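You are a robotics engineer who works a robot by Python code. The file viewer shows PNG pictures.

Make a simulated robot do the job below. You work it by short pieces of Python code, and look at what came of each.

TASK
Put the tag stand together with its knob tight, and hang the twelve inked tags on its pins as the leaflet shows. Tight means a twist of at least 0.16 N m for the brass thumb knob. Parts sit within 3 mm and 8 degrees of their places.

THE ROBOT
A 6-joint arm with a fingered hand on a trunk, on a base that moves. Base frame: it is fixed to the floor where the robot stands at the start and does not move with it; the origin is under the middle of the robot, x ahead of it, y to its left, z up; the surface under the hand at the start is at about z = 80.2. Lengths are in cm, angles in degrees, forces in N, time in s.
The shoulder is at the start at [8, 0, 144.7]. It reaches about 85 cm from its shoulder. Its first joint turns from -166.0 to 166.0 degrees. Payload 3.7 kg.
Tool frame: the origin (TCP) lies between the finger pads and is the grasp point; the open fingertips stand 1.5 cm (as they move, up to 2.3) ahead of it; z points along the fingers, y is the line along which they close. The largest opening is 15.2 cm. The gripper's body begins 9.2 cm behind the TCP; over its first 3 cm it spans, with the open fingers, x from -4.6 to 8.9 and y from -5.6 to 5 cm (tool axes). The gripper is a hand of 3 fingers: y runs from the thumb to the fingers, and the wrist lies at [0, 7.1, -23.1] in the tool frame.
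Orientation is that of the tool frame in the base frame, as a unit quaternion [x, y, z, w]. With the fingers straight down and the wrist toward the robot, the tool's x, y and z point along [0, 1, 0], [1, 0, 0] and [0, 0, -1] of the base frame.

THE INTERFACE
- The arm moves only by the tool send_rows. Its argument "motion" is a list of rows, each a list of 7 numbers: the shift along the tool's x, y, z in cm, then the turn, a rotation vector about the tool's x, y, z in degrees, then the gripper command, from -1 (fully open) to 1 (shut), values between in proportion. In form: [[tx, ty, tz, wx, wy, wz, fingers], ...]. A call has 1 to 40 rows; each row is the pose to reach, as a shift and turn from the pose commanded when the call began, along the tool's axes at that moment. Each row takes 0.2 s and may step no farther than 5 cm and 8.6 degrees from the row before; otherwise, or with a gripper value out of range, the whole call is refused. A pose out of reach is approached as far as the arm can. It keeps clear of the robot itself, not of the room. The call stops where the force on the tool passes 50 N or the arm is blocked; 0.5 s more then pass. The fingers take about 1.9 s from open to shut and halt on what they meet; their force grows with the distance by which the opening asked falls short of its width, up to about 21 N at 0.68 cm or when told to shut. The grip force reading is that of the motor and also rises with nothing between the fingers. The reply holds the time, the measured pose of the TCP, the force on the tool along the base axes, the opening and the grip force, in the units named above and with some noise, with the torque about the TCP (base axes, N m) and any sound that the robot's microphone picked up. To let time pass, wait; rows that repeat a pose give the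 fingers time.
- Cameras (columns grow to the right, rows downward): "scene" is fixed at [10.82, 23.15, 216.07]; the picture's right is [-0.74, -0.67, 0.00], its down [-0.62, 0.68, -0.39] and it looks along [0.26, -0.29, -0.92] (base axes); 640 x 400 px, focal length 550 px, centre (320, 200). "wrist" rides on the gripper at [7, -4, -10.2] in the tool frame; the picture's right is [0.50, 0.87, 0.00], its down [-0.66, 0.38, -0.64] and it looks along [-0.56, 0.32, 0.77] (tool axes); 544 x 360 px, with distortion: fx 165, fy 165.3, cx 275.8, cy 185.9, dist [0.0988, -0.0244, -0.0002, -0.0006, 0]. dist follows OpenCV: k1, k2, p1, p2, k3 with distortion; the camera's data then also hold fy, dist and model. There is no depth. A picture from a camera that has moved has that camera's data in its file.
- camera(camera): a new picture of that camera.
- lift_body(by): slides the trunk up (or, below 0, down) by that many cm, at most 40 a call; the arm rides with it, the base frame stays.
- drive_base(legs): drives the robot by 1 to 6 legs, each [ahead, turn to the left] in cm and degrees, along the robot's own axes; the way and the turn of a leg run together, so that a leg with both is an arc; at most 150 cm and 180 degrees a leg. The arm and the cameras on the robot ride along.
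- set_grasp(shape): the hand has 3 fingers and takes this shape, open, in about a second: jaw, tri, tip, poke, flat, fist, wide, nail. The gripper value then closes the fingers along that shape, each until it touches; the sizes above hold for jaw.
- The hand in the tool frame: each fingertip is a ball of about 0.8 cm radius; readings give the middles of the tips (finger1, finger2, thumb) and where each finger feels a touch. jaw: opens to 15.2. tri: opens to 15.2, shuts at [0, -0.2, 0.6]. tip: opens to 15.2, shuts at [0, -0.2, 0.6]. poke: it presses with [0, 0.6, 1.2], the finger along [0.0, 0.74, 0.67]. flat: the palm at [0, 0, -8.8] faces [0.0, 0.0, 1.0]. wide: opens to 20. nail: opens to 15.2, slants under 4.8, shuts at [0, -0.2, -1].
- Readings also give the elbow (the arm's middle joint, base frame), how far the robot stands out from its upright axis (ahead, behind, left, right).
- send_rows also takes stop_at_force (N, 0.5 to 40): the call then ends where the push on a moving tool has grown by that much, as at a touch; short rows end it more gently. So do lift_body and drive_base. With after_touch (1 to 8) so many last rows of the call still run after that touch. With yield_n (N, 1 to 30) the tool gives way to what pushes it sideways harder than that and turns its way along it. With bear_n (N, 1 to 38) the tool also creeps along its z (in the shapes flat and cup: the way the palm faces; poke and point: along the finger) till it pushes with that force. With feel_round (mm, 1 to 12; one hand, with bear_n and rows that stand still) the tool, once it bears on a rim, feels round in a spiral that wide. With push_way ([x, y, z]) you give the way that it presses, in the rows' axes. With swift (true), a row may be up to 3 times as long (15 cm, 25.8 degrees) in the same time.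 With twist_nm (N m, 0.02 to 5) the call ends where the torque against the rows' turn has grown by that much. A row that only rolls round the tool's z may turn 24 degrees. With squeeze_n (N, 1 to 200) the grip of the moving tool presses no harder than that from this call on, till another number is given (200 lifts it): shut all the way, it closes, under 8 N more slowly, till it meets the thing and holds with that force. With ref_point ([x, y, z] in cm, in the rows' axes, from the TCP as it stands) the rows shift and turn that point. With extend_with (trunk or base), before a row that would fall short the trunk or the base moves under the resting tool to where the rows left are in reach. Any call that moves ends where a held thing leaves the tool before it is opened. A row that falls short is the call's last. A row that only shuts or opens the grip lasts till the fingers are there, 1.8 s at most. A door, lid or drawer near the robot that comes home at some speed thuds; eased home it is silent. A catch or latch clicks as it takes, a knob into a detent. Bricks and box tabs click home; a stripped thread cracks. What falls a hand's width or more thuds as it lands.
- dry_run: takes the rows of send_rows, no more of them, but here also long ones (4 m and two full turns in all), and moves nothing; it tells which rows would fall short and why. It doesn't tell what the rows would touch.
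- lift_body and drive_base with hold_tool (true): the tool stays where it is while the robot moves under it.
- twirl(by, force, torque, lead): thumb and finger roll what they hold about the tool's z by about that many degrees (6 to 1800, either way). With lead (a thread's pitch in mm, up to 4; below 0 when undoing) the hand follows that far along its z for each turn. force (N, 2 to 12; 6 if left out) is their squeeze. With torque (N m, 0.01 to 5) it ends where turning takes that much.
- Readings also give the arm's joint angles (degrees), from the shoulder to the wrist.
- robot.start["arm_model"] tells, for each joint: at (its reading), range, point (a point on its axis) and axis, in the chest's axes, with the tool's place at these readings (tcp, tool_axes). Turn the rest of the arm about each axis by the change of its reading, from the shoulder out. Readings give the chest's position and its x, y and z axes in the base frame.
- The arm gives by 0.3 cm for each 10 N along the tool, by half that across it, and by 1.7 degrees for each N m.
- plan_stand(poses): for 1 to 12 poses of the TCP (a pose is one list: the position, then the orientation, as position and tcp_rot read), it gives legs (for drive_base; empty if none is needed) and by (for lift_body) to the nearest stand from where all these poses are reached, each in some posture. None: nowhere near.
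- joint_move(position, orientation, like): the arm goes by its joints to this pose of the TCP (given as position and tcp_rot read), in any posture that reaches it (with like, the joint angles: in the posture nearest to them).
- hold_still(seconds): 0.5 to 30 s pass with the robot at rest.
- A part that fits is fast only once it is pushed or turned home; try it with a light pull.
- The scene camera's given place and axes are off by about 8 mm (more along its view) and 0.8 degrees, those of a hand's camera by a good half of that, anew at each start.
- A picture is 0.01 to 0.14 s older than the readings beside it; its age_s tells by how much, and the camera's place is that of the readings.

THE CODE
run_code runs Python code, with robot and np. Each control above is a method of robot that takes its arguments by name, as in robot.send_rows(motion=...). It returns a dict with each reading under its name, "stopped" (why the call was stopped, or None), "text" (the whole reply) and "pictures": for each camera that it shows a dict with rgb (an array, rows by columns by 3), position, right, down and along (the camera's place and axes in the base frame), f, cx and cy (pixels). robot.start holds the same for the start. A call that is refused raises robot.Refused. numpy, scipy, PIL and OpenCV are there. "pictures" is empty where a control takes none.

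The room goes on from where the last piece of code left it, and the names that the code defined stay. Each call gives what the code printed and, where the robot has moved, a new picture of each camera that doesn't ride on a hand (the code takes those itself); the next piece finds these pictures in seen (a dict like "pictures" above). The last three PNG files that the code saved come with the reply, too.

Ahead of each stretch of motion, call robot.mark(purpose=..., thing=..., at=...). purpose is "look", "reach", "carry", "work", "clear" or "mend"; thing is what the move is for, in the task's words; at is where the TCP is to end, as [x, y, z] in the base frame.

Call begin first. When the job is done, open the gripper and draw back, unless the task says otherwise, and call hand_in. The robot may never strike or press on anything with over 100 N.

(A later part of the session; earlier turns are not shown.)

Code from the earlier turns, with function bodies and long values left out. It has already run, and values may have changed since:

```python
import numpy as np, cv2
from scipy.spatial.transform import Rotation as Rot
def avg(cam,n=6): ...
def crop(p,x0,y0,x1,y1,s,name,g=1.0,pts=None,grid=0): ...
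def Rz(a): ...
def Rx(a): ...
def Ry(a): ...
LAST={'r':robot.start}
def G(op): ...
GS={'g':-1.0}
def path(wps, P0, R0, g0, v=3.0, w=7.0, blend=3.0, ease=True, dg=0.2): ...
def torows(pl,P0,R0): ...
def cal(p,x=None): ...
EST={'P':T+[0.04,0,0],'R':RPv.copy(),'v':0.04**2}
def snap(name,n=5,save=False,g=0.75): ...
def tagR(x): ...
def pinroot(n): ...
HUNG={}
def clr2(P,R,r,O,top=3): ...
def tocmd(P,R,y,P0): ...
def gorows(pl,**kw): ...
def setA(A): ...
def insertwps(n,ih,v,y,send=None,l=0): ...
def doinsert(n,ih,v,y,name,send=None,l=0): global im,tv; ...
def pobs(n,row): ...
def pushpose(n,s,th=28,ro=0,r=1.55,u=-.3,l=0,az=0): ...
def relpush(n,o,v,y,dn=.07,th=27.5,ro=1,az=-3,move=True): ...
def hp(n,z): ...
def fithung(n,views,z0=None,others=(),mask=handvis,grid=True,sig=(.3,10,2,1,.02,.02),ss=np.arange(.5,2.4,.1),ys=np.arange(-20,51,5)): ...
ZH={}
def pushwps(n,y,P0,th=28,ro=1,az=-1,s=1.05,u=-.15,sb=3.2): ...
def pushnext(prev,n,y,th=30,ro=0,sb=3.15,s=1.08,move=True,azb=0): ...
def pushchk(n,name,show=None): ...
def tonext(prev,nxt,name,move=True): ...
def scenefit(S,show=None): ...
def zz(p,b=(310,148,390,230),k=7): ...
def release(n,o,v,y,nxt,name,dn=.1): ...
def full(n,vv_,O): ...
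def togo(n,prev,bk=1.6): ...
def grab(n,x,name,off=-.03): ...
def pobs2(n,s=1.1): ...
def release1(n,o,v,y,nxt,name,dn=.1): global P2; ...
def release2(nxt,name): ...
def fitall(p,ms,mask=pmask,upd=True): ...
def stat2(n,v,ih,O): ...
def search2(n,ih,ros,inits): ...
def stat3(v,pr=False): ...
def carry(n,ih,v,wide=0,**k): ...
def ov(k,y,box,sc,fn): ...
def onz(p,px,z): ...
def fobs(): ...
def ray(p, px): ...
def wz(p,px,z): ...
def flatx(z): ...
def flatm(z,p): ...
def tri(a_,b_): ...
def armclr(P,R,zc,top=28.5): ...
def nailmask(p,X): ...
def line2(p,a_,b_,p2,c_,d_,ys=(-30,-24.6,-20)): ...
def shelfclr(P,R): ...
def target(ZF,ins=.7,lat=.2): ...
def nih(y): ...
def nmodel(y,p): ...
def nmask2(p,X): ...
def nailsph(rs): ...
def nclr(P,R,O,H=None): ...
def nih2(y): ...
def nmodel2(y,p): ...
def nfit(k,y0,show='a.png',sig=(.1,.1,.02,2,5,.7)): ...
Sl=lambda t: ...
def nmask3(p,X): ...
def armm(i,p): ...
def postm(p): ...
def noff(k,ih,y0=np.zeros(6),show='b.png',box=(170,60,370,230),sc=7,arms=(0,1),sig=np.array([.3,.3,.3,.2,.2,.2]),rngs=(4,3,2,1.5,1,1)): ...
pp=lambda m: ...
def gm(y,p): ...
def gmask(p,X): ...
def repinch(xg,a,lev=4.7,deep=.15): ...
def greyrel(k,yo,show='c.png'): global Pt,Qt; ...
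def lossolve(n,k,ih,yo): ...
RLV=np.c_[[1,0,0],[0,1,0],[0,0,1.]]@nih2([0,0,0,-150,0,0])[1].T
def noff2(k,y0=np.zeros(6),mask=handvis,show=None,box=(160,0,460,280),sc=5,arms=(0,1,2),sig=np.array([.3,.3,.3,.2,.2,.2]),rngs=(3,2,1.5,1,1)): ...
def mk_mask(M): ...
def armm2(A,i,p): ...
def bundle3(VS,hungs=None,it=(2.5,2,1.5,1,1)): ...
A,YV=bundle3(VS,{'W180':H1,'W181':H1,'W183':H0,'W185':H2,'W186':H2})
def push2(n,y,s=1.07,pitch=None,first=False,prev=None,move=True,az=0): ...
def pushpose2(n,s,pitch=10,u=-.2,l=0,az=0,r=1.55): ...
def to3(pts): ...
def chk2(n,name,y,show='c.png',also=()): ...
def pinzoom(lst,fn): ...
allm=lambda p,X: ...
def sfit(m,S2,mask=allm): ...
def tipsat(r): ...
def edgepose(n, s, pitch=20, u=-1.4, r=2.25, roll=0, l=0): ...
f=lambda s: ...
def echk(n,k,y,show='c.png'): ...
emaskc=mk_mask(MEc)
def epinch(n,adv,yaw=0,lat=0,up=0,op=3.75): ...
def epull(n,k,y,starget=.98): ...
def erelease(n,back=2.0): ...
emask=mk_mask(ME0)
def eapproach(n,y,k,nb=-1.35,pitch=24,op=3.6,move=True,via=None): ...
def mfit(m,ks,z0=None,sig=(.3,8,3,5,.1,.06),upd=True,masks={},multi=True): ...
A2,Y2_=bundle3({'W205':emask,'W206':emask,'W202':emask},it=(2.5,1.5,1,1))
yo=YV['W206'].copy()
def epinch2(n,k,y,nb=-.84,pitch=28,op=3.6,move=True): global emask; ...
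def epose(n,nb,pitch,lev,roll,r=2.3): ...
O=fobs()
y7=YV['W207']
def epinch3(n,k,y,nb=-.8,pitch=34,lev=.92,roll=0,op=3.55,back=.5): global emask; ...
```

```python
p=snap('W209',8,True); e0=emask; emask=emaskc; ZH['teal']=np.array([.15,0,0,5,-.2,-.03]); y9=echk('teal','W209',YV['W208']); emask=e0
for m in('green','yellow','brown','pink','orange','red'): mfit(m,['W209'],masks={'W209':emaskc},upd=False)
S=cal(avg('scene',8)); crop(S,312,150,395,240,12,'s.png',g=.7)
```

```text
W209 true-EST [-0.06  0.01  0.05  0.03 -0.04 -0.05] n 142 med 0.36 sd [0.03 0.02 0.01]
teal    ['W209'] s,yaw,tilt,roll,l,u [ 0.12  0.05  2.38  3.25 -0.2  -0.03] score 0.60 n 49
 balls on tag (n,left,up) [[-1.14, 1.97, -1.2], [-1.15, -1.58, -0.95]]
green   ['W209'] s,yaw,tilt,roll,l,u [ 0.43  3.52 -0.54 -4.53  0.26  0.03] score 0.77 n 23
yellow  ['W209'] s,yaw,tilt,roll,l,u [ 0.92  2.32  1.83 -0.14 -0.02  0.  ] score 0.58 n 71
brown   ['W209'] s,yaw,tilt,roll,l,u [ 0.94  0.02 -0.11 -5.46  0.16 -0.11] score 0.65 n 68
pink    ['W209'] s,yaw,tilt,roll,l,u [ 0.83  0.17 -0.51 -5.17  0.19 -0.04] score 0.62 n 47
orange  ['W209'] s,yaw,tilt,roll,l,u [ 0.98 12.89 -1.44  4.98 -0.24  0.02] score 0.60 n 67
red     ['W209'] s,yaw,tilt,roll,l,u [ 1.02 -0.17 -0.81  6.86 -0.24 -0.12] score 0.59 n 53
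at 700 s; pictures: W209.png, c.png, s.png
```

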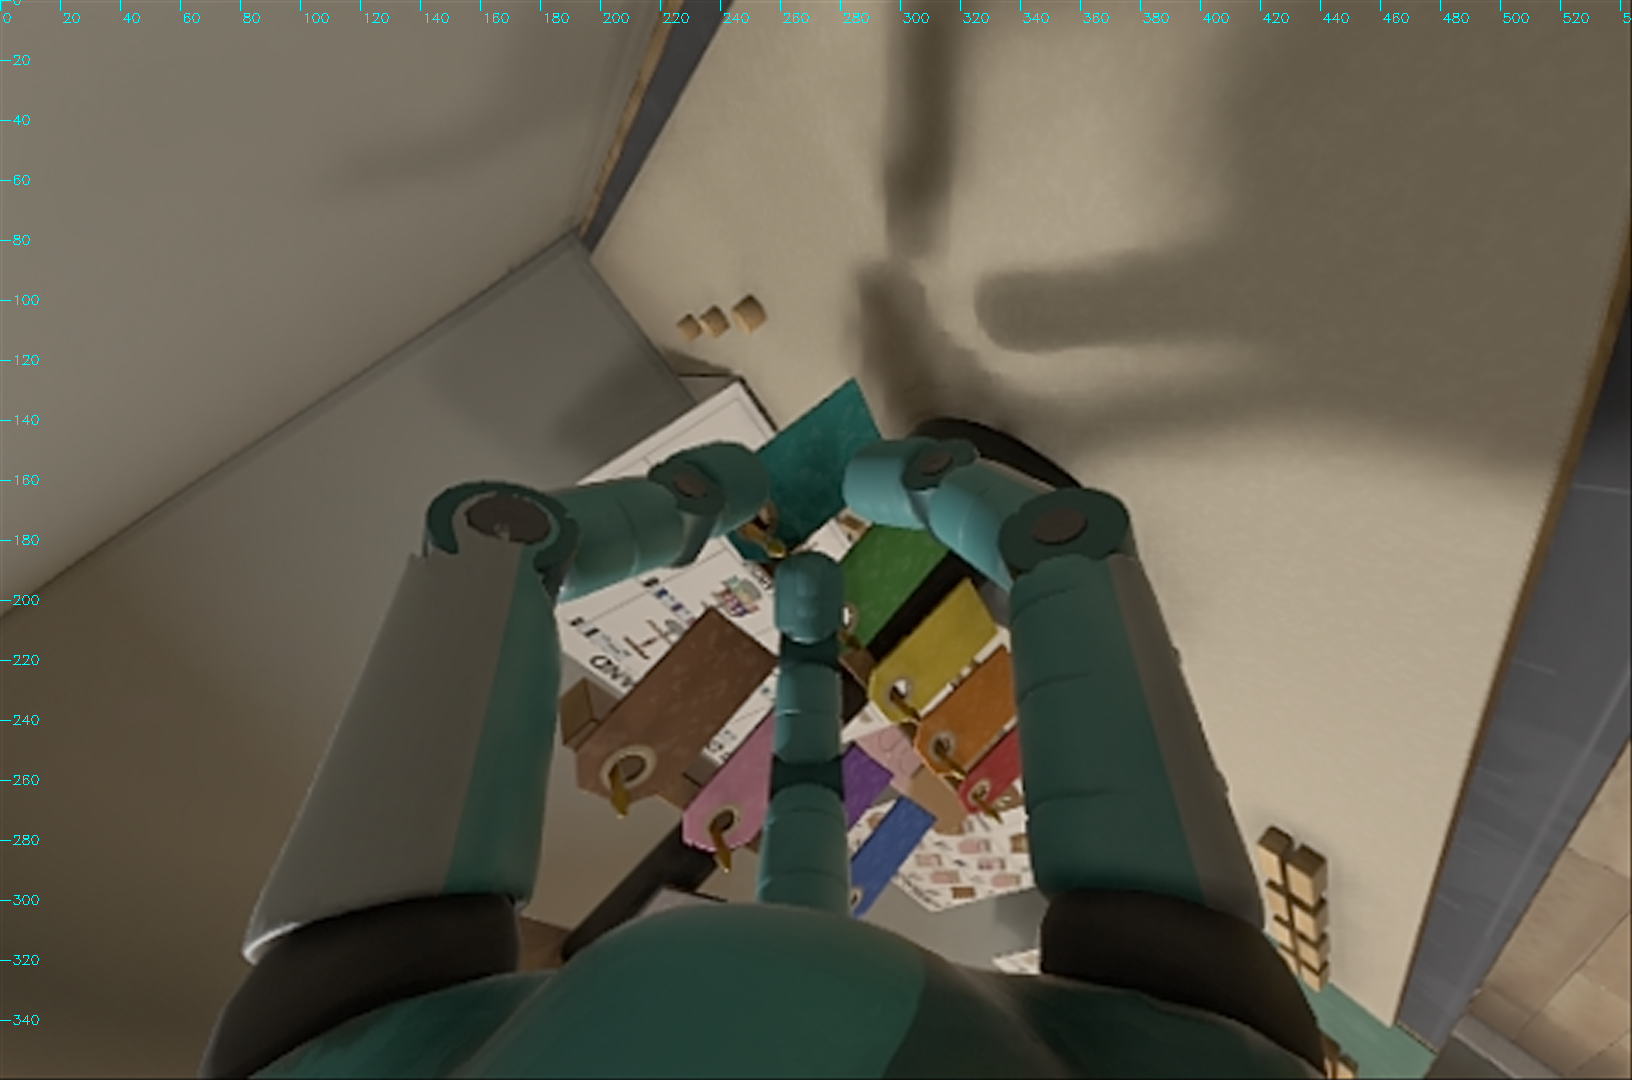

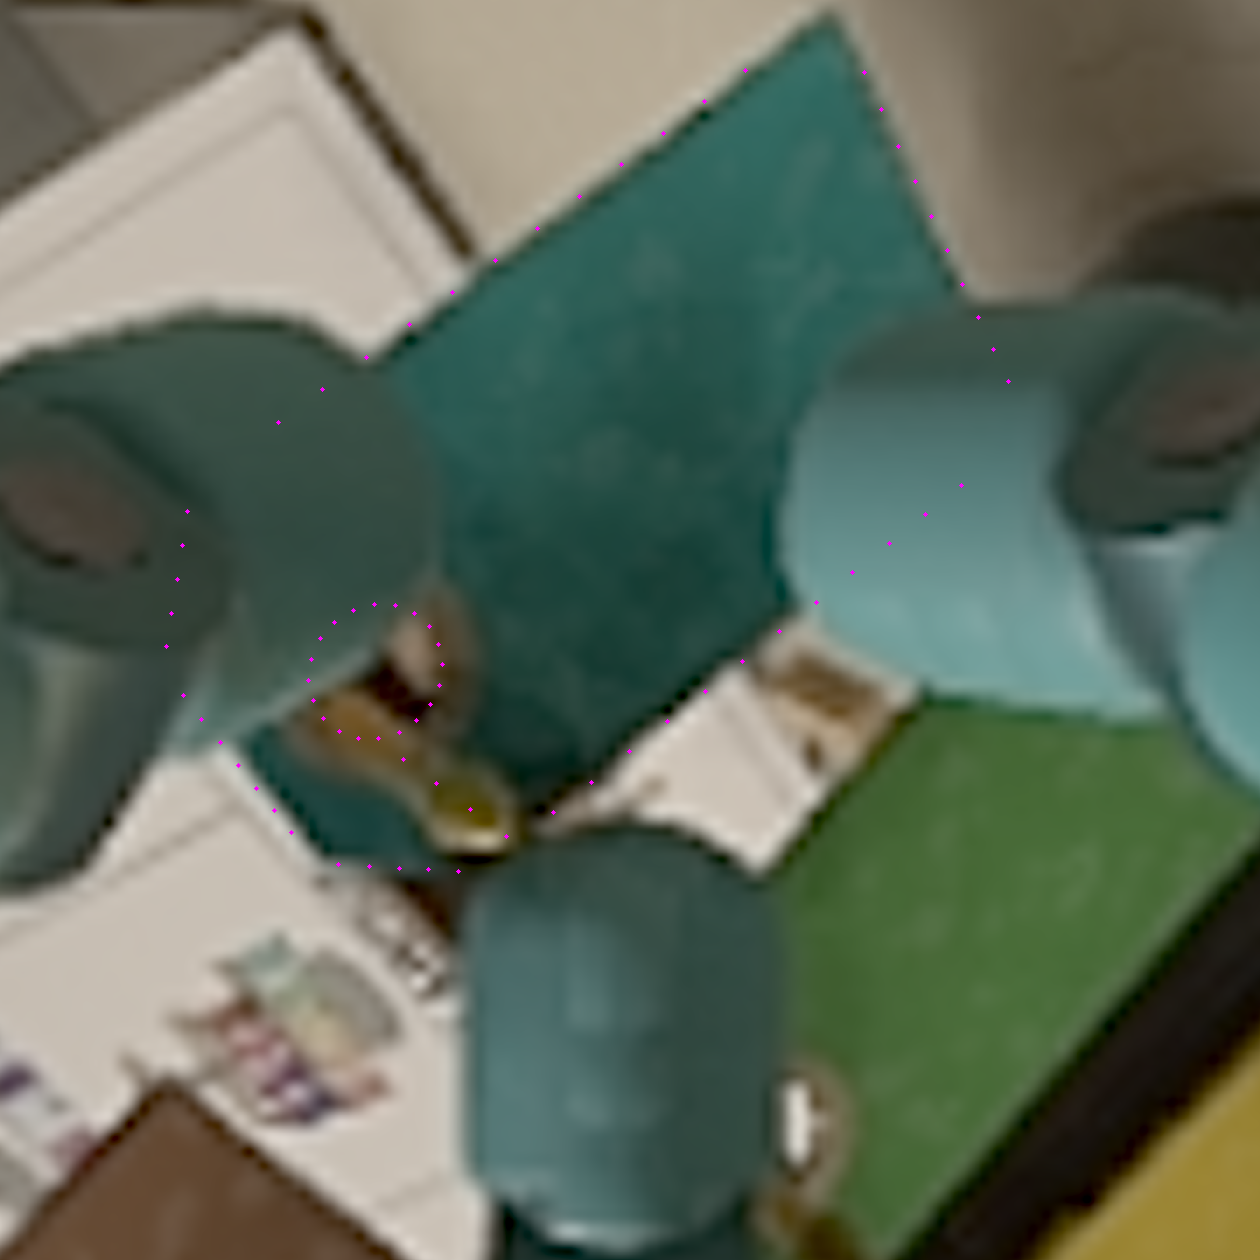

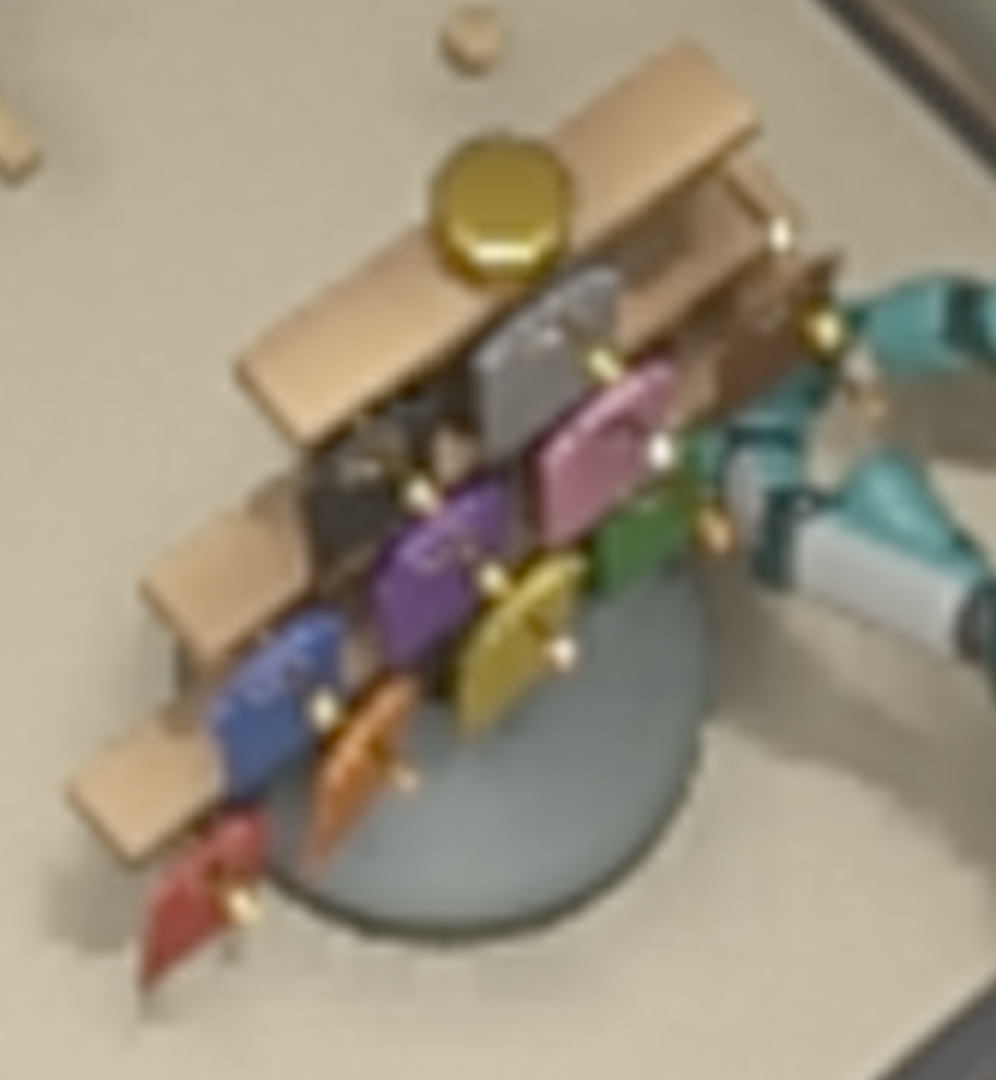

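```python
ZH['green']=np.array([.45,3,0,-4.5,.22,0]); ZH['orange']=np.array([1.02,12.6,0,4,-.22,-.02]); ZH['red']=np.array([1.05,0,0,5.5,-.24,-.04]); ZH['yellow']=np.array([.98,2,0,0,-.02,0]); ZH['pink']=np.array([.92,0,0,-4.5,.17,-.05]); ZH['brown']=np.array([.97,0,0,-5.4,.17,-.08])
for m in ZH: HUNG[m]=hp(m,ZH[m])
def enudge(n,adv=0,lat=0,up=0,yaw=0,roll=0,op=None,steps=2,**kw):
    P0=EST['P'].copy(); R0=EST['R'].copy(); Rb=pinroot(n)[1]; T_=np.array(LAST['r']['fingertips']); m=(T_[1]+T_[2])/2; g=GS['g'] if op is None else G(op); pl=[]
    for t in np.arange(1,steps+1)/steps:
        R=Rb@Rz(yaw*t)@Rx(roll*t)@Rb.T@R0; pl.append((P0+R0@m-R@m+Rb@np.array([adv,lat,up])*t,R,g))
    return gorows(pl,**kw)
robot.mark(purpose='mend',thing='teal tag',at=[float(t) for t in EST['P']+pinroot('teal')[1]@[.4,-.2,0]])
r=enudge('teal',adv=0,lat=-.2,up=-.1,yaw=2,roll=1.5,op=3.65,steps=3)
p=snap('W210',6); yo=echk('teal','W210',y9); O=fobs(); O.pop('teal'); print(clr2(EST['P']+yo[:3],EST['R'],2.63,O,4)); print(clr2(EST['P']+yo[:3]+pinroot('teal')[1][:,0]*.4,EST['R'],2.63,O,4))
```

```text
stopped None | P [ 36.65 -30.86  88.82] inn [-0.1  -0.13  0.02] [0.13 0.25 0.14] F [-0.8, 0.2, 0.0] M [-0.01, 0.03, 0.01] op 3.69 gf 0.0 q [116, 38, 98, 34, -63, -155] chest [-3.68, 14.22, 107.05]
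   fingertips: [[2.31, 1.3, 0.69], [-2.32, 1.27, 0.66], [-0.01, -2.67, 0.59]]
W210 true-EST [-0.1   0.05  0.    0.15  0.1  -0.04] n 145 med 0.29 sd [0.03 0.02 0.01]
teal    ['W210'] s,yaw,tilt,roll,l,u [ 0.22  0.69  1.54  4.15 -0.2  -0.04] score 0.67 n 56
 balls on tag (n,left,up) [[-0.96, 2.32, -1.03], [-0.98, -2.25, -0.8]]
[(0.22, 'brown/f2'), (0.37, 'green/f2'), (0.49, 'pins/f2'), (0.5, 'stand/f2')]
[(-0.14, 'brown/f2'), (0.06, 'green/f2'), (0.1, 'stand/f2'), (0.48, 'pins/f2')]
at 701 s; pictures: scene, c.png
```

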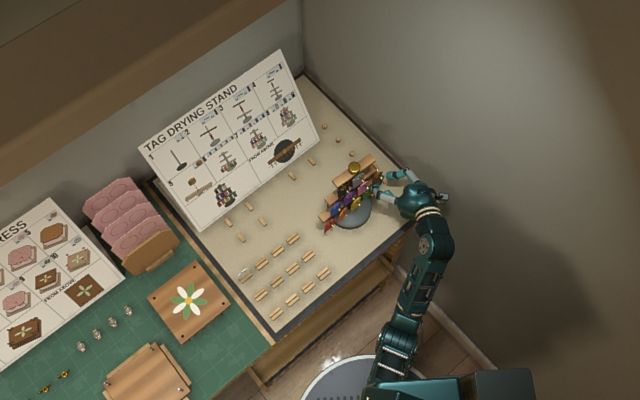

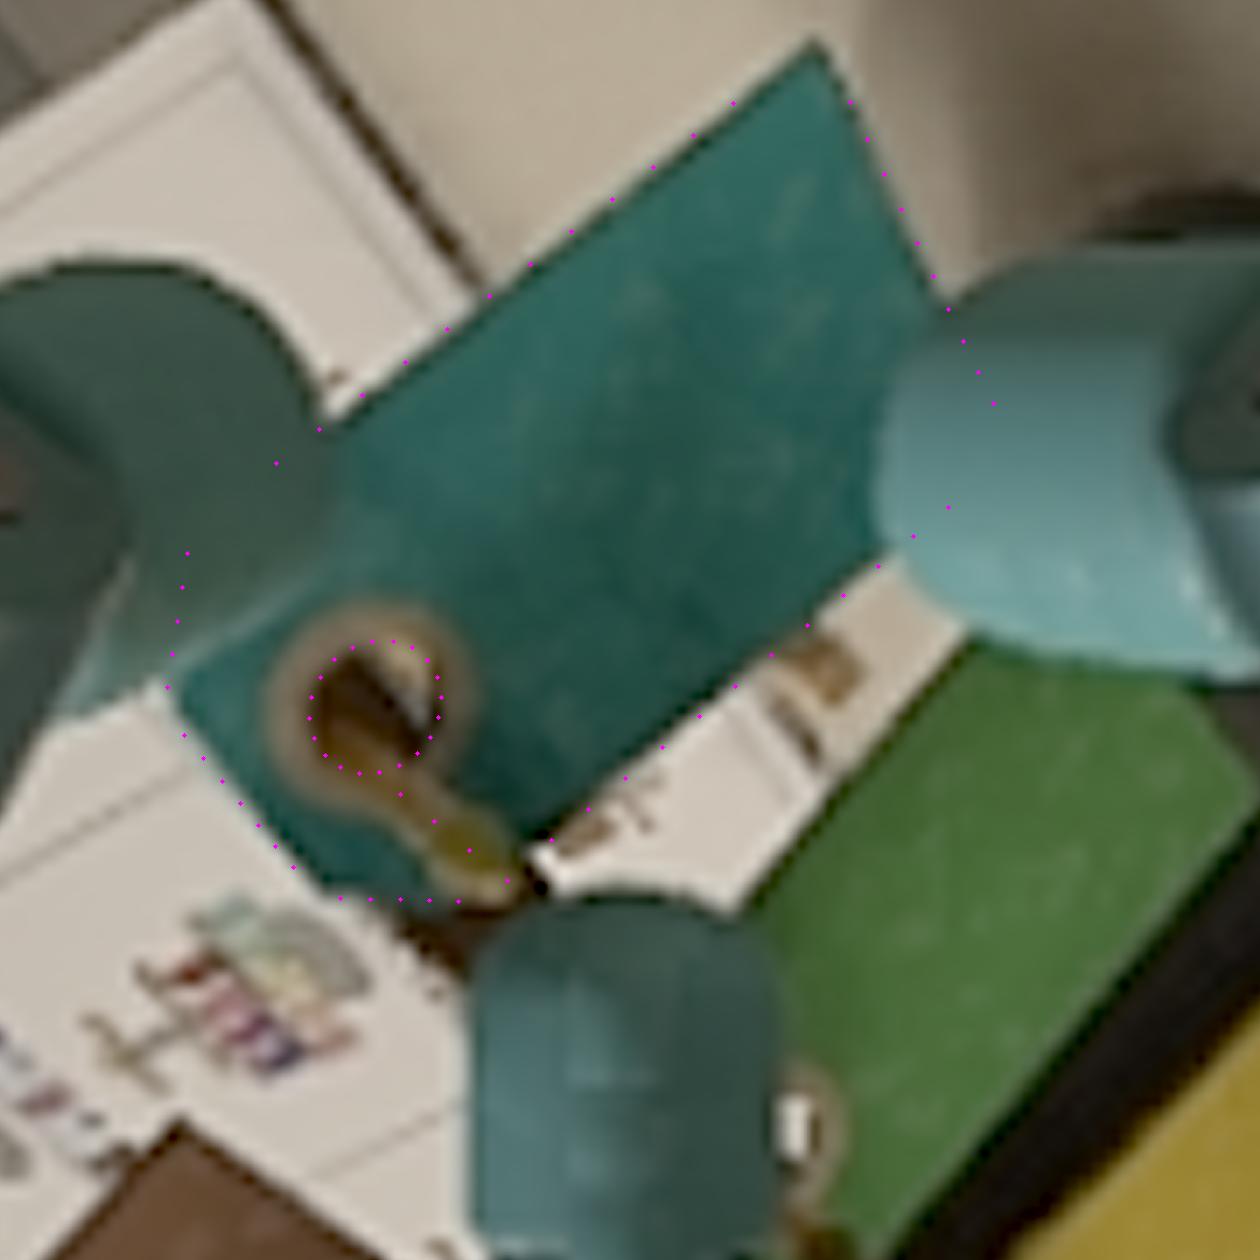

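```python
r=enudge('teal',adv=.3,lat=-.02,up=-.15,yaw=1,roll=1.5,steps=3)
p=snap('W211',6); yo=echk('teal','W211',yo); print(clr2(EST['P']+yo[:3],EST['R'],2.63,O,4))
```

```text
stopped None | P [ 36.91 -30.92  88.67] inn [-0.11  0.04  0.02] [-0.28  0.27 -0.02] F [0.1, 0.5, 0.3] M [0.03, 0.02, 0.03] op 3.71 gf 0.0 q [116, 39, 96, 35, -63, -155] chest [-3.69, 14.2, 107.05]
   fingertips: [[2.31, 1.3, 0.69], [-2.32, 1.27, 0.66], [-0.01, -2.67, 0.59]] | touch: [-, [-2.35, 0.78, 1.62], -]
W211 true-EST [-0.05  0.   -0.03  0.04  0.06 -0.01] n 136 med 0.37 sd [0.03 0.02 0.01]
teal    ['W211'] s,yaw,tilt,roll,l,u [ 0.12  1.42  2.4   4.03 -0.21 -0.06] score 0.68 n 55
 balls on tag (n,left,up) [[-0.73, 2.26, -1.13], [-0.73, -2.31, -1.02]]
[(0.03, 'brown/f2'), (0.19, 'green/f2'), (0.21, 'stand/f2'), (0.48, 'pins/f2')]
at 702 s; pictures: scene, c.png
```

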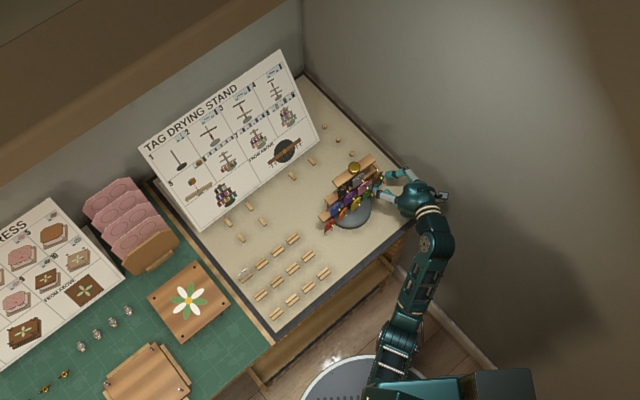

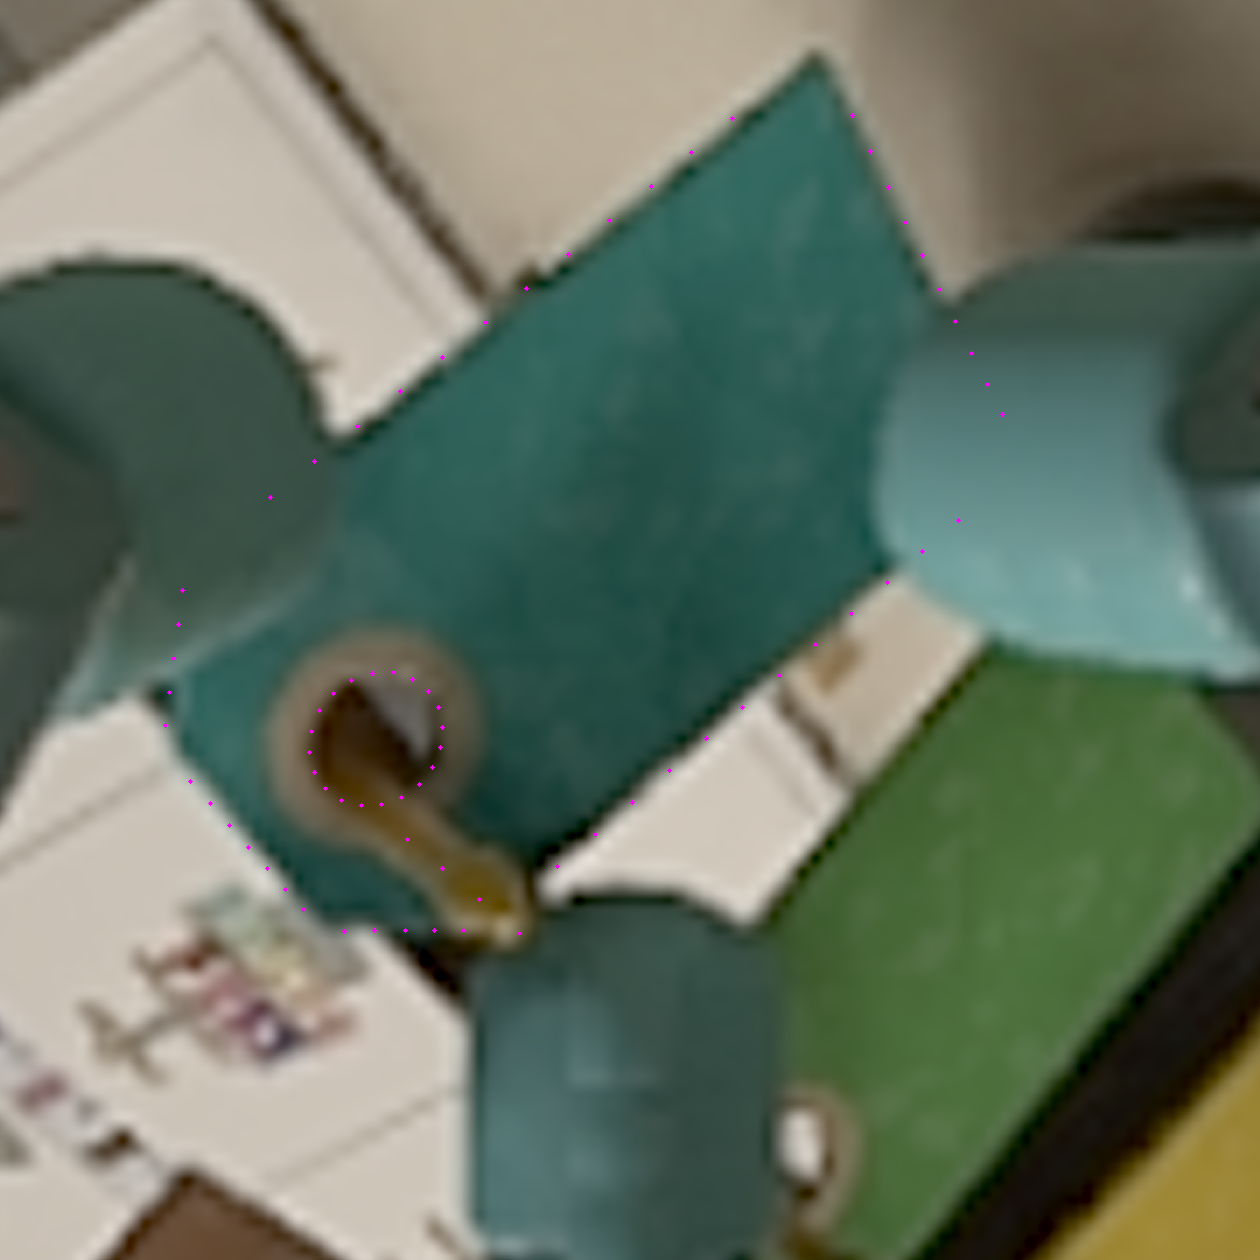

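```python
a,Rb=pinroot('teal'); print('touch s,l,u',np.round(((EST['R']@[-2.35,.78,1.62]+EST['P']+yo[:3]-a)@Rb)*[-1,1,1],2))
P0=EST['P'].copy(); R0=EST['R'].copy(); P1=P0+Rb@[.03,0,-.06]
r=gorows([(P1,R0,G(2.5)),(P1,R0,G(2.5))],squeeze_n=3)
snap('W212',6); e0=emask; emask=emaskc; yo=echk('teal','W212',yo); emask=e0
```

```text
touch s,l,u [-0.04  1.71 -0.58]
stopped None | P [ 36.94 -30.92  88.6 ] inn [-0.01  0.03 -0.07] [-0.18  0.15 -0.06] F [-0.5, 0.9, 0.2] M [-0.03, -0.04, -0.03] op 2.63 gf 2.8 q [116, 39, 96, 35, -63, -155] chest [-3.69, 14.22, 107.05]
   fingertips: [[1.43, 0.82, 0.56], [-1.66, 1.02, 0.51], [0.04, -2.06, 0.54]] | touch: [-, [-1.79, 0.57, 1.26], [-0.32, -2.32, 1.41]]
W212 true-EST [-0.03  0.05 -0.05  0.06  0.03  0.01] n 138 med 0.27 sd [0.03 0.02 0.01]
teal    ['W212'] s,yaw,tilt,roll,l,u [ 0.18  3.33  5.56 -3.02 -0.25 -0.05] score 0.60 n 54
 balls on tag (n,left,up) [[-0.87, 1.93, -1.34], [-0.86, -1.58, -1.66]]
at 703 s; pictures: scene, c.png
```

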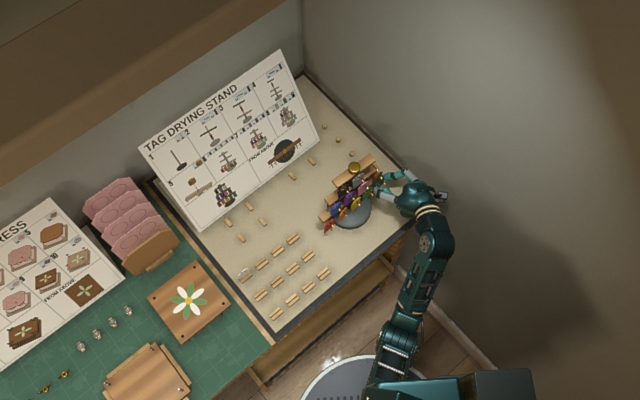

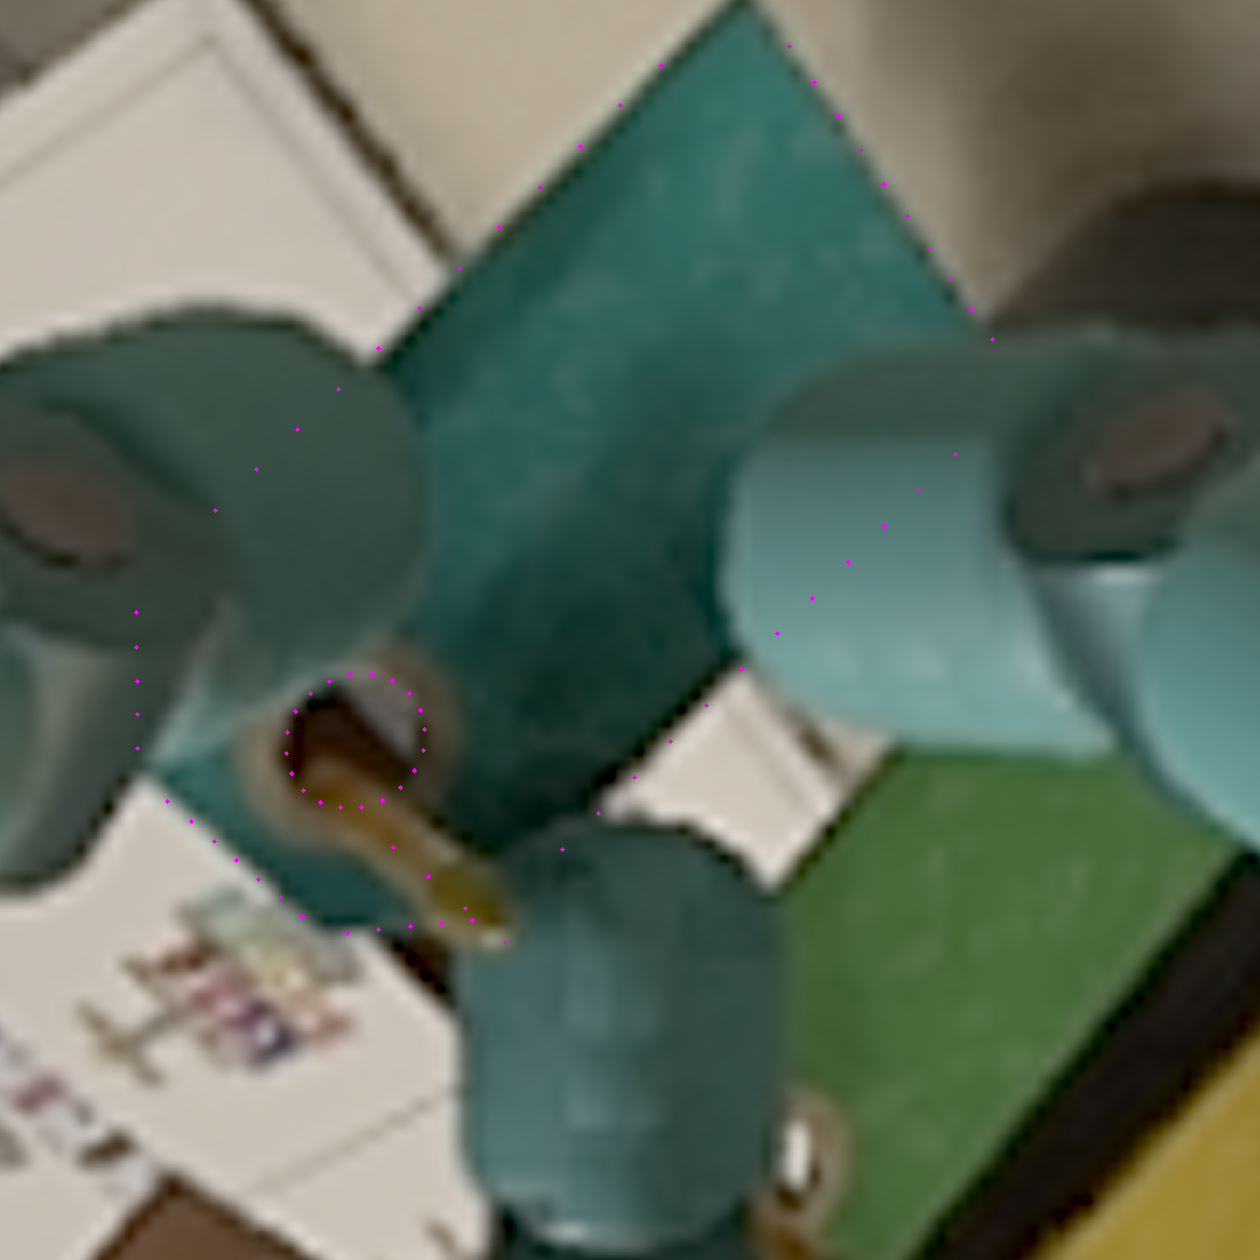

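```python
def epull(n,k,y,starget=.98,roll=None):
    global emask
    z=ZH[n]; a,Rb=pinroot(n); P0=EST['P'].copy(); R0=EST['R'].copy(); top=a+Rb@[-z[0],z[4],.16+z[5]]-y[:3]; pl=[]; D=starget-z[0]
    ts=np.linspace(0,1,int(np.ceil(D/.22))+1)[1:]; dr=0 if roll is None else roll-z[3]
    for t,up in [(.04,.12)]+[(t,.17) for t in ts]+[(1,.05)]:
        Q=Rb@Rz(-z[1]*t*.8)@Ry(-z[2]*t)@Rx(dr*t)@Rb.T; pl.append((top+Q@(P0-top)+Rb@[-D*t,-np.sign(z[4])*max(0,abs(z[4])-.12)*min(1,t*3+.3),up],Q@R0,GS['g']))
    O=fobs(); O.pop(n); print(clr2(pl[-1][0]+y[:3],pl[-1][1],2.1,O,3),clr2(pl[-1][0]+y[:3],pl[-1][1],2.6,O,3))
    robot.mark(purpose='work',thing=n+' tag',at=[float(t) for t in pl[-1][0]]); r=gorows(pl); ZH[n]=np.r_[starget,0,0,z[3]+dr,np.clip(z[4],-.12,.12),0]; HUNG[n]=hp(n,ZH[n]); snap(k,6)
    e0=emask; emask=emaskc; y=echk(n,k,y); emask=e0; return y
yo=epull('teal','W213',yo,1.15,roll=2)
```

```text
[(0.78, 'pins/f2'), (1.01, 'green/f2'), (1.04, 'brown/f2')] [(0.58, 'pins/f2'), (0.72, 'green/f2'), (0.84, 'brown/f2')]
stopped None | P [ 36.17 -30.47  88.49] inn [ 0.02 -0.03  0.03] [-0.06  0.    0.08] F [0.9, -0.4, 0.1] M [0.03, 0.01, 0.01] op 2.71 gf 2.3 q [118, 36, 98, 37, -60, -150] chest [-3.69, 14.21, 107.05]
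   fingertips: [[1.43, 0.82, 0.56], [-1.64, 1.05, 0.56], [0.01, -2.11, 0.57]] | touch: [-, [-1.71, 0.64, 1.29], [-0.35, -2.47, 1.34]]
W213 true-EST [-0.04  0.07  0.03  0.11  0.18 -0.05] n 163 med 0.25 sd [0.03 0.02 0.02]
teal    ['W213'] s,yaw,tilt,roll,l,u [ 1.13  2.2   7.07  1.41 -0.19  0.07] score 0.60 n 48
 balls on tag (n,left,up) [[-0.73, 2.05, -1.48], [-0.72, -1.5, -1.73]]
at 704 s; pictures: scene, c.png
```

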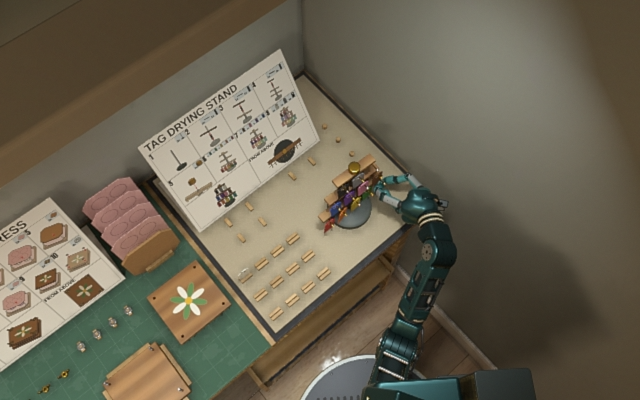

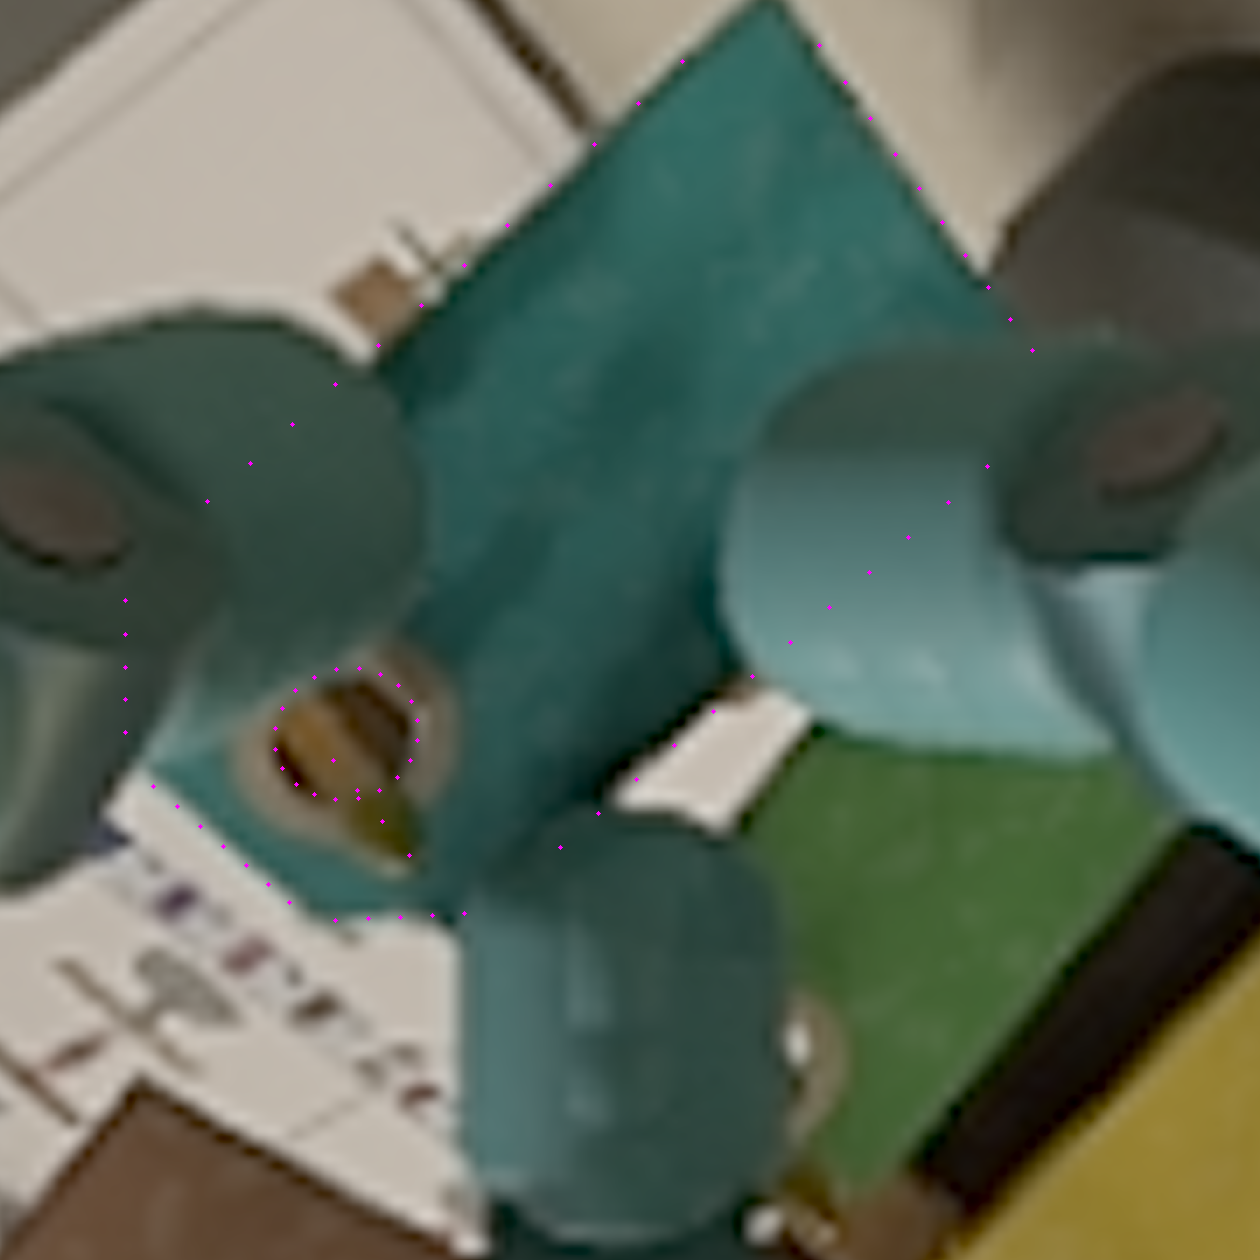

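```python
def erelease(n,back=2.0,dn=.06):
    P0=EST['P'].copy(); R0=EST['R'].copy(); Rb=pinroot(n)[1]
    return [(P0+Rb@[0,0,-dn],R0,GS['g']),(P0+Rb@[-.02,0,-dn],R0,G(3.6)),(P0+Rb@[-.06,0,-dn],R0,G(3.6)),(P0+Rb@[-.25,0,-dn],R0,G(3.6)),(P0+Rb@[-.6,0,0],R0,G(3.6)),(P0+Rb@[-1.3,0,0],R0,G(3.6)),(P0+Rb@[-back,0,0],R0,G(3.6))]
robot.mark(purpose='clear',thing='teal tag',at=[float(t) for t in EST['P']-pinroot('teal')[1][:,0]*1.9]); r=gorows(erelease('teal',1.9))
ZH['teal']=np.array([1.05,0,0,4,-.19,-.03]); p=snap('W214',6); yo=echk('teal','W214',yo); mfit('green',['W214'],masks={'W214':emask})
O=fobs(); O.pop('green')
for pt,lev,ro in((28,1.0,0),(32,1.0,0),(32,1.0,3),(30,.95,3),(34,1.0,2)):
    P,R=epose('green',-.72,pt,lev,ro); print(pt,lev,ro,clr2(P,R,2.6,O,6))
```

```text
stopped None | P [ 34.28 -30.21  88.42] inn [-0.04 -0.06 -0.21] [-0.1  -0.01  0.04] F [-0.7, 0.1, -0.4] M [-0.01, 0.02, 0.01] op 3.63 gf 0.0 q [120, 35, 100, 39, -61, -151] chest [-3.69, 14.21, 107.05]
   fingertips: [[2.29, 1.32, 0.59], [-2.17, 1.32, 0.64], [-0.05, -2.6, 0.56]]
W214 true-EST [-0.03  0.06 -0.12  0.04  0.06 -0.03] n 166 med 0.24 sd [0.04 0.02 0.02]
teal    ['W214'] s,yaw,tilt,roll,l,u [ 1.03  2.55  0.2   2.78 -0.15 -0.04] score 0.77 n 48
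 balls on tag (n,left,up) [[-2.57, 2.52, -1.26], [-2.75, -1.93, -1.48]]
green   ['W214'] s,yaw,tilt,roll,l,u [ 0.51  2.91  2.92 -5.88  0.21 -0.04] score 0.71 n 23
28 1.0 0 [(-0.34, 'yellow/f2'), (-0.33, 'teal/thumb'), (0.22, 'brown/thumb'), (0.23, 'stand/thumb'), (0.25, 'pins/f2'), (0.63, 'pink/f2')]
32 1.0 0 [(-0.35, 'yellow/f2'), (-0.34, 'teal/thumb'), (0.09, 'brown/thumb'), (0.22, 'stand/thumb'), (0.25, 'pins/f2'), (0.49, 'pink/f2')]
32 1.0 3 [(-0.45, 'teal/thumb'), (-0.34, 'yellow/f2'), (0.16, 'pins/thumb'), (0.22, 'stand/thumb'), (0.24, 'brown/thumb'), (0.42, 'pink/f2')]
30 0.95 3 [(-0.41, 'teal/thumb'), (-0.34, 'yellow/f2'), (0.2, 'pins/thumb'), (0.23, 'stand/thumb'), (0.26, 'brown/thumb'), (0.47, 'pink/f2')]
34 1.0 2 [(-0.42, 'teal/thumb'), (-0.34, 'yellow/f2'), (0.13, 'brown/thumb'), (0.22, 'stand/thumb'), (0.24, 'pins/thumb'), (0.37, 'pink/f2')]
at 707 s; pictures: scene, c.png
```

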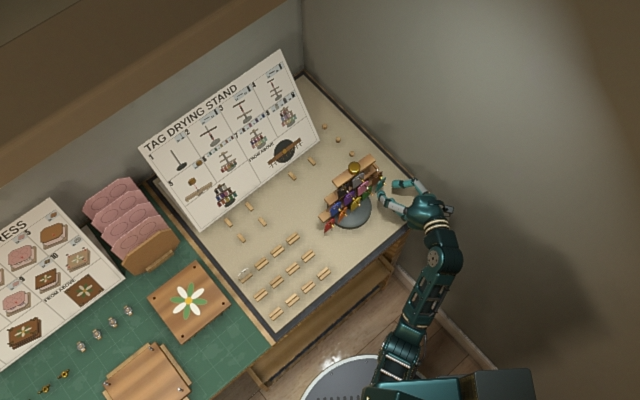

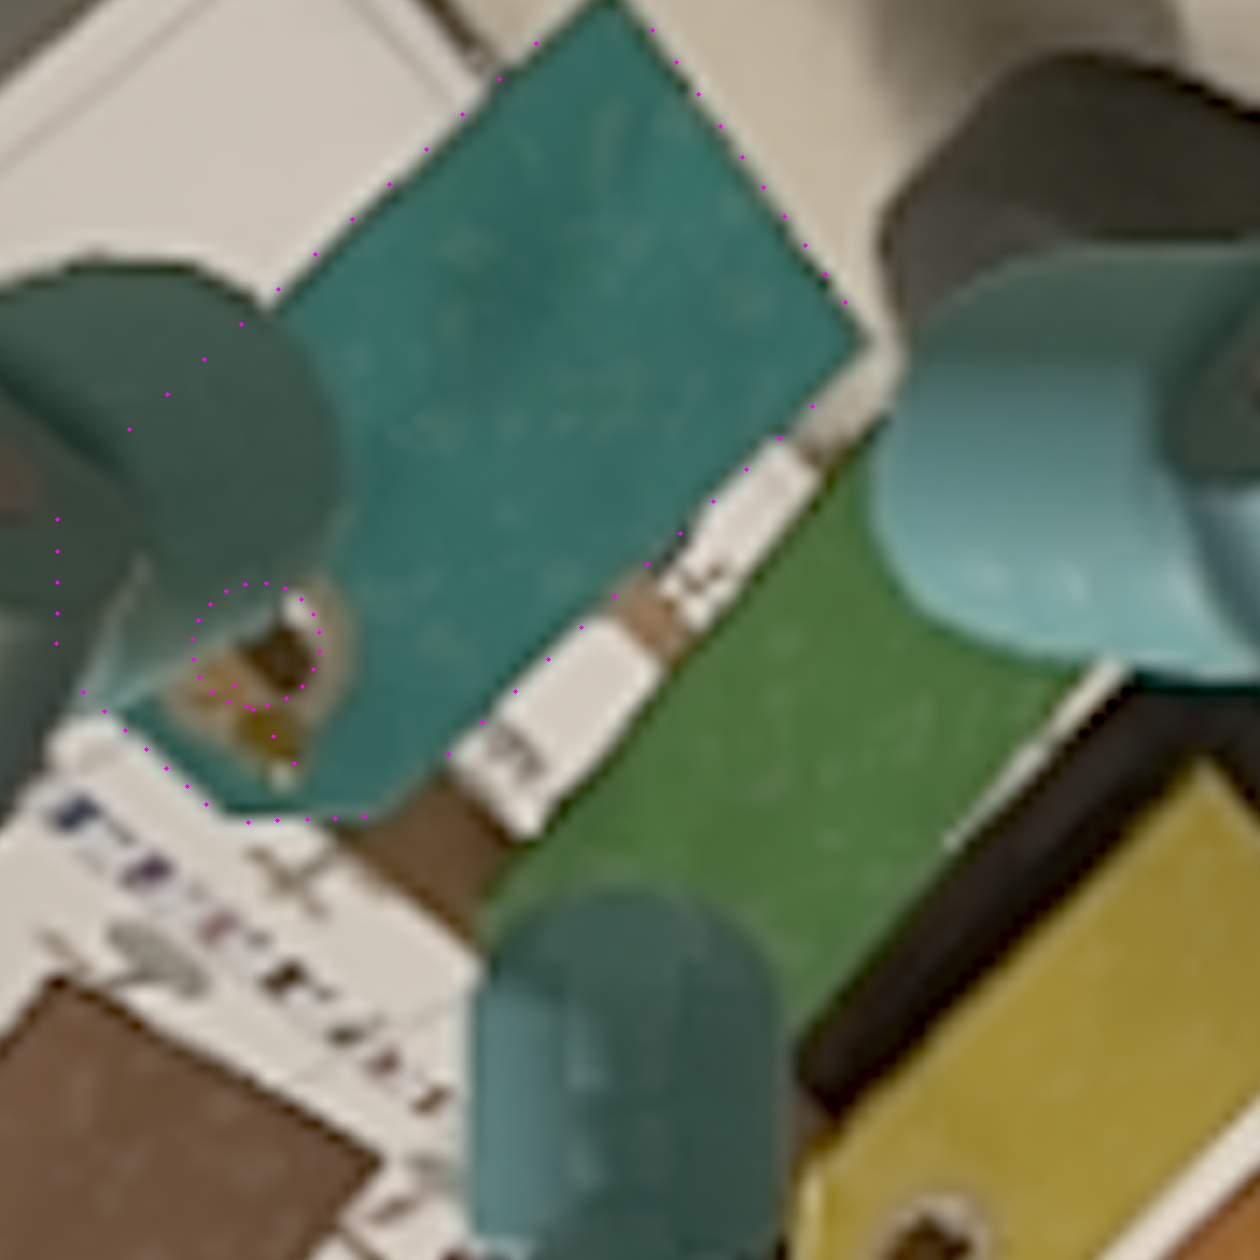

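```python
def eapproach(n,y,k,nb=-1.3,pitch=31,lev=1.0,roll=0,op=3.6,via=None):
    a,Rb=pinroot(n); P0,R0=EST['P'].copy(),EST['R'].copy(); Pe,Re=epose(n,nb,pitch,lev,roll,r=op/2+.8); s_=ZH[n][0]-nb
    f=lambda ds:(*tocmd(Pe-Rb[:,0]*ds,Re,y,P0),G(op))
    wps=(via or [])+[f(3.85-s_),f(.6),f(0)]; pl=path(wps,P0,R0,GS['g'],[1.6]*len(via or [])+[1.6,.7,.35],7,1.2,True,.2); O=fobs(); O.pop(n)
    ms=[clr2(P+y[:3],R,.8+(1-g)*3.8,O,1)[0] for P,R,g in pl]; t=robot.dry_run(motion=torows(pl,P0,R0))['text']; print(n,len(pl),min(ms),ms[-1])
    if min(ms)[0]<.1 or 'every row is in reach' not in t: print('NOT MOVED',t,ms); return None
    robot.mark(purpose='mend',thing=n+' tag',at=[float(t) for t in pl[-1][0]]); gorows(pl); snap(k,6); return echk(n,k,y)
ZH['green'][:3]=[.5,1.5,0]; HUNG['green']=hp('green',ZH['green'])
y_=eapproach('green',np.array([-.02,.06,-.03,.05,.06,-.03]),'W215')
```

```text
green 8 (0.09, 'teal/thumb') (0.09, 'teal/thumb')
NOT MOVED every row is in reach
fingertips at the last pose, as now bent (base frame): [[36.0, -26.0, 86.3], [38.3, -24.0, 89.6], [37.7, -28.5, 89.6]] [(1.03, 'pins/f2'), (0.52, 'pins/f2'), (1.04, 'pins/thumb'), (1.19, 'pins/f2'), (0.73, 'pins/f2'), (0.45, 'pins/f2'), (0.2, 'teal/thumb'), (0.09, 'teal/thumb')]
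at 707 s; pictures: scene
```

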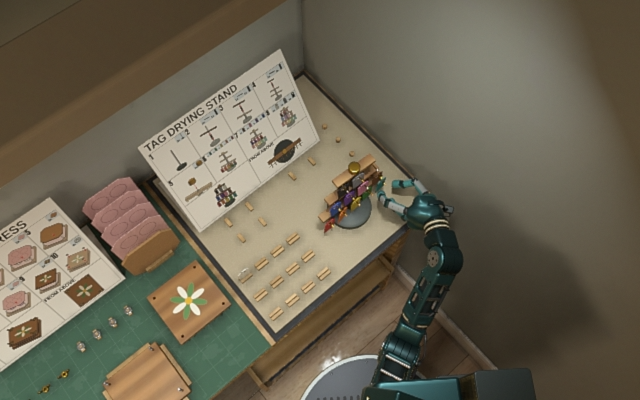

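```python
y_=eapproach('green',np.array([-.02,.06,-.03,.05,.06,-.03]),'W215',nb=-1.4)
if y_ is not None: yo=y_; O=fobs(); O.pop('green'); print(clr2(EST['P']+yo[:3],EST['R'],2.6,O,6))
```

```text
green 8 (0.17, 'teal/thumb') (0.17, 'teal/thumb')
stopped None | P [ 36.67 -26.21  88.71] inn [ 0.02 -0.04  0.03] [ 0.5   0.01 -0.03] F [-0.5, -0.1, -0.1] M [0.01, 0.03, 0.0] op 3.63 gf 0.1 q [114, 31, 110, 32, -63, -151] chest [-3.69, 14.2, 107.05]
   fingertips: [[2.29, 1.32, 0.59], [-2.17, 1.32, 0.64], [-0.05, -2.6, 0.56]]
W215 true-EST [ 0.05 -0.02  0.03  0.22  0.02  0.07] n 127 med 0.31 sd [0.03 0.01 0.01]
green   ['W215'] s,yaw,tilt,roll,l,u [ 0.46  1.58  0.45 -5.36  0.19 -0.03] score 0.69 n 59
 balls on tag (n,left,up) [[-1.33, 2.16, -0.83], [-1.34, -2.29, -1.12]]
[(0.05, 'teal/thumb'), (0.17, 'yellow/f2'), (0.43, 'pins/thumb'), (0.75, 'brown/thumb'), (0.94, 'stand/thumb'), (1.07, 'pink/f2')]
at 708 s; pictures: scene, c.png
```

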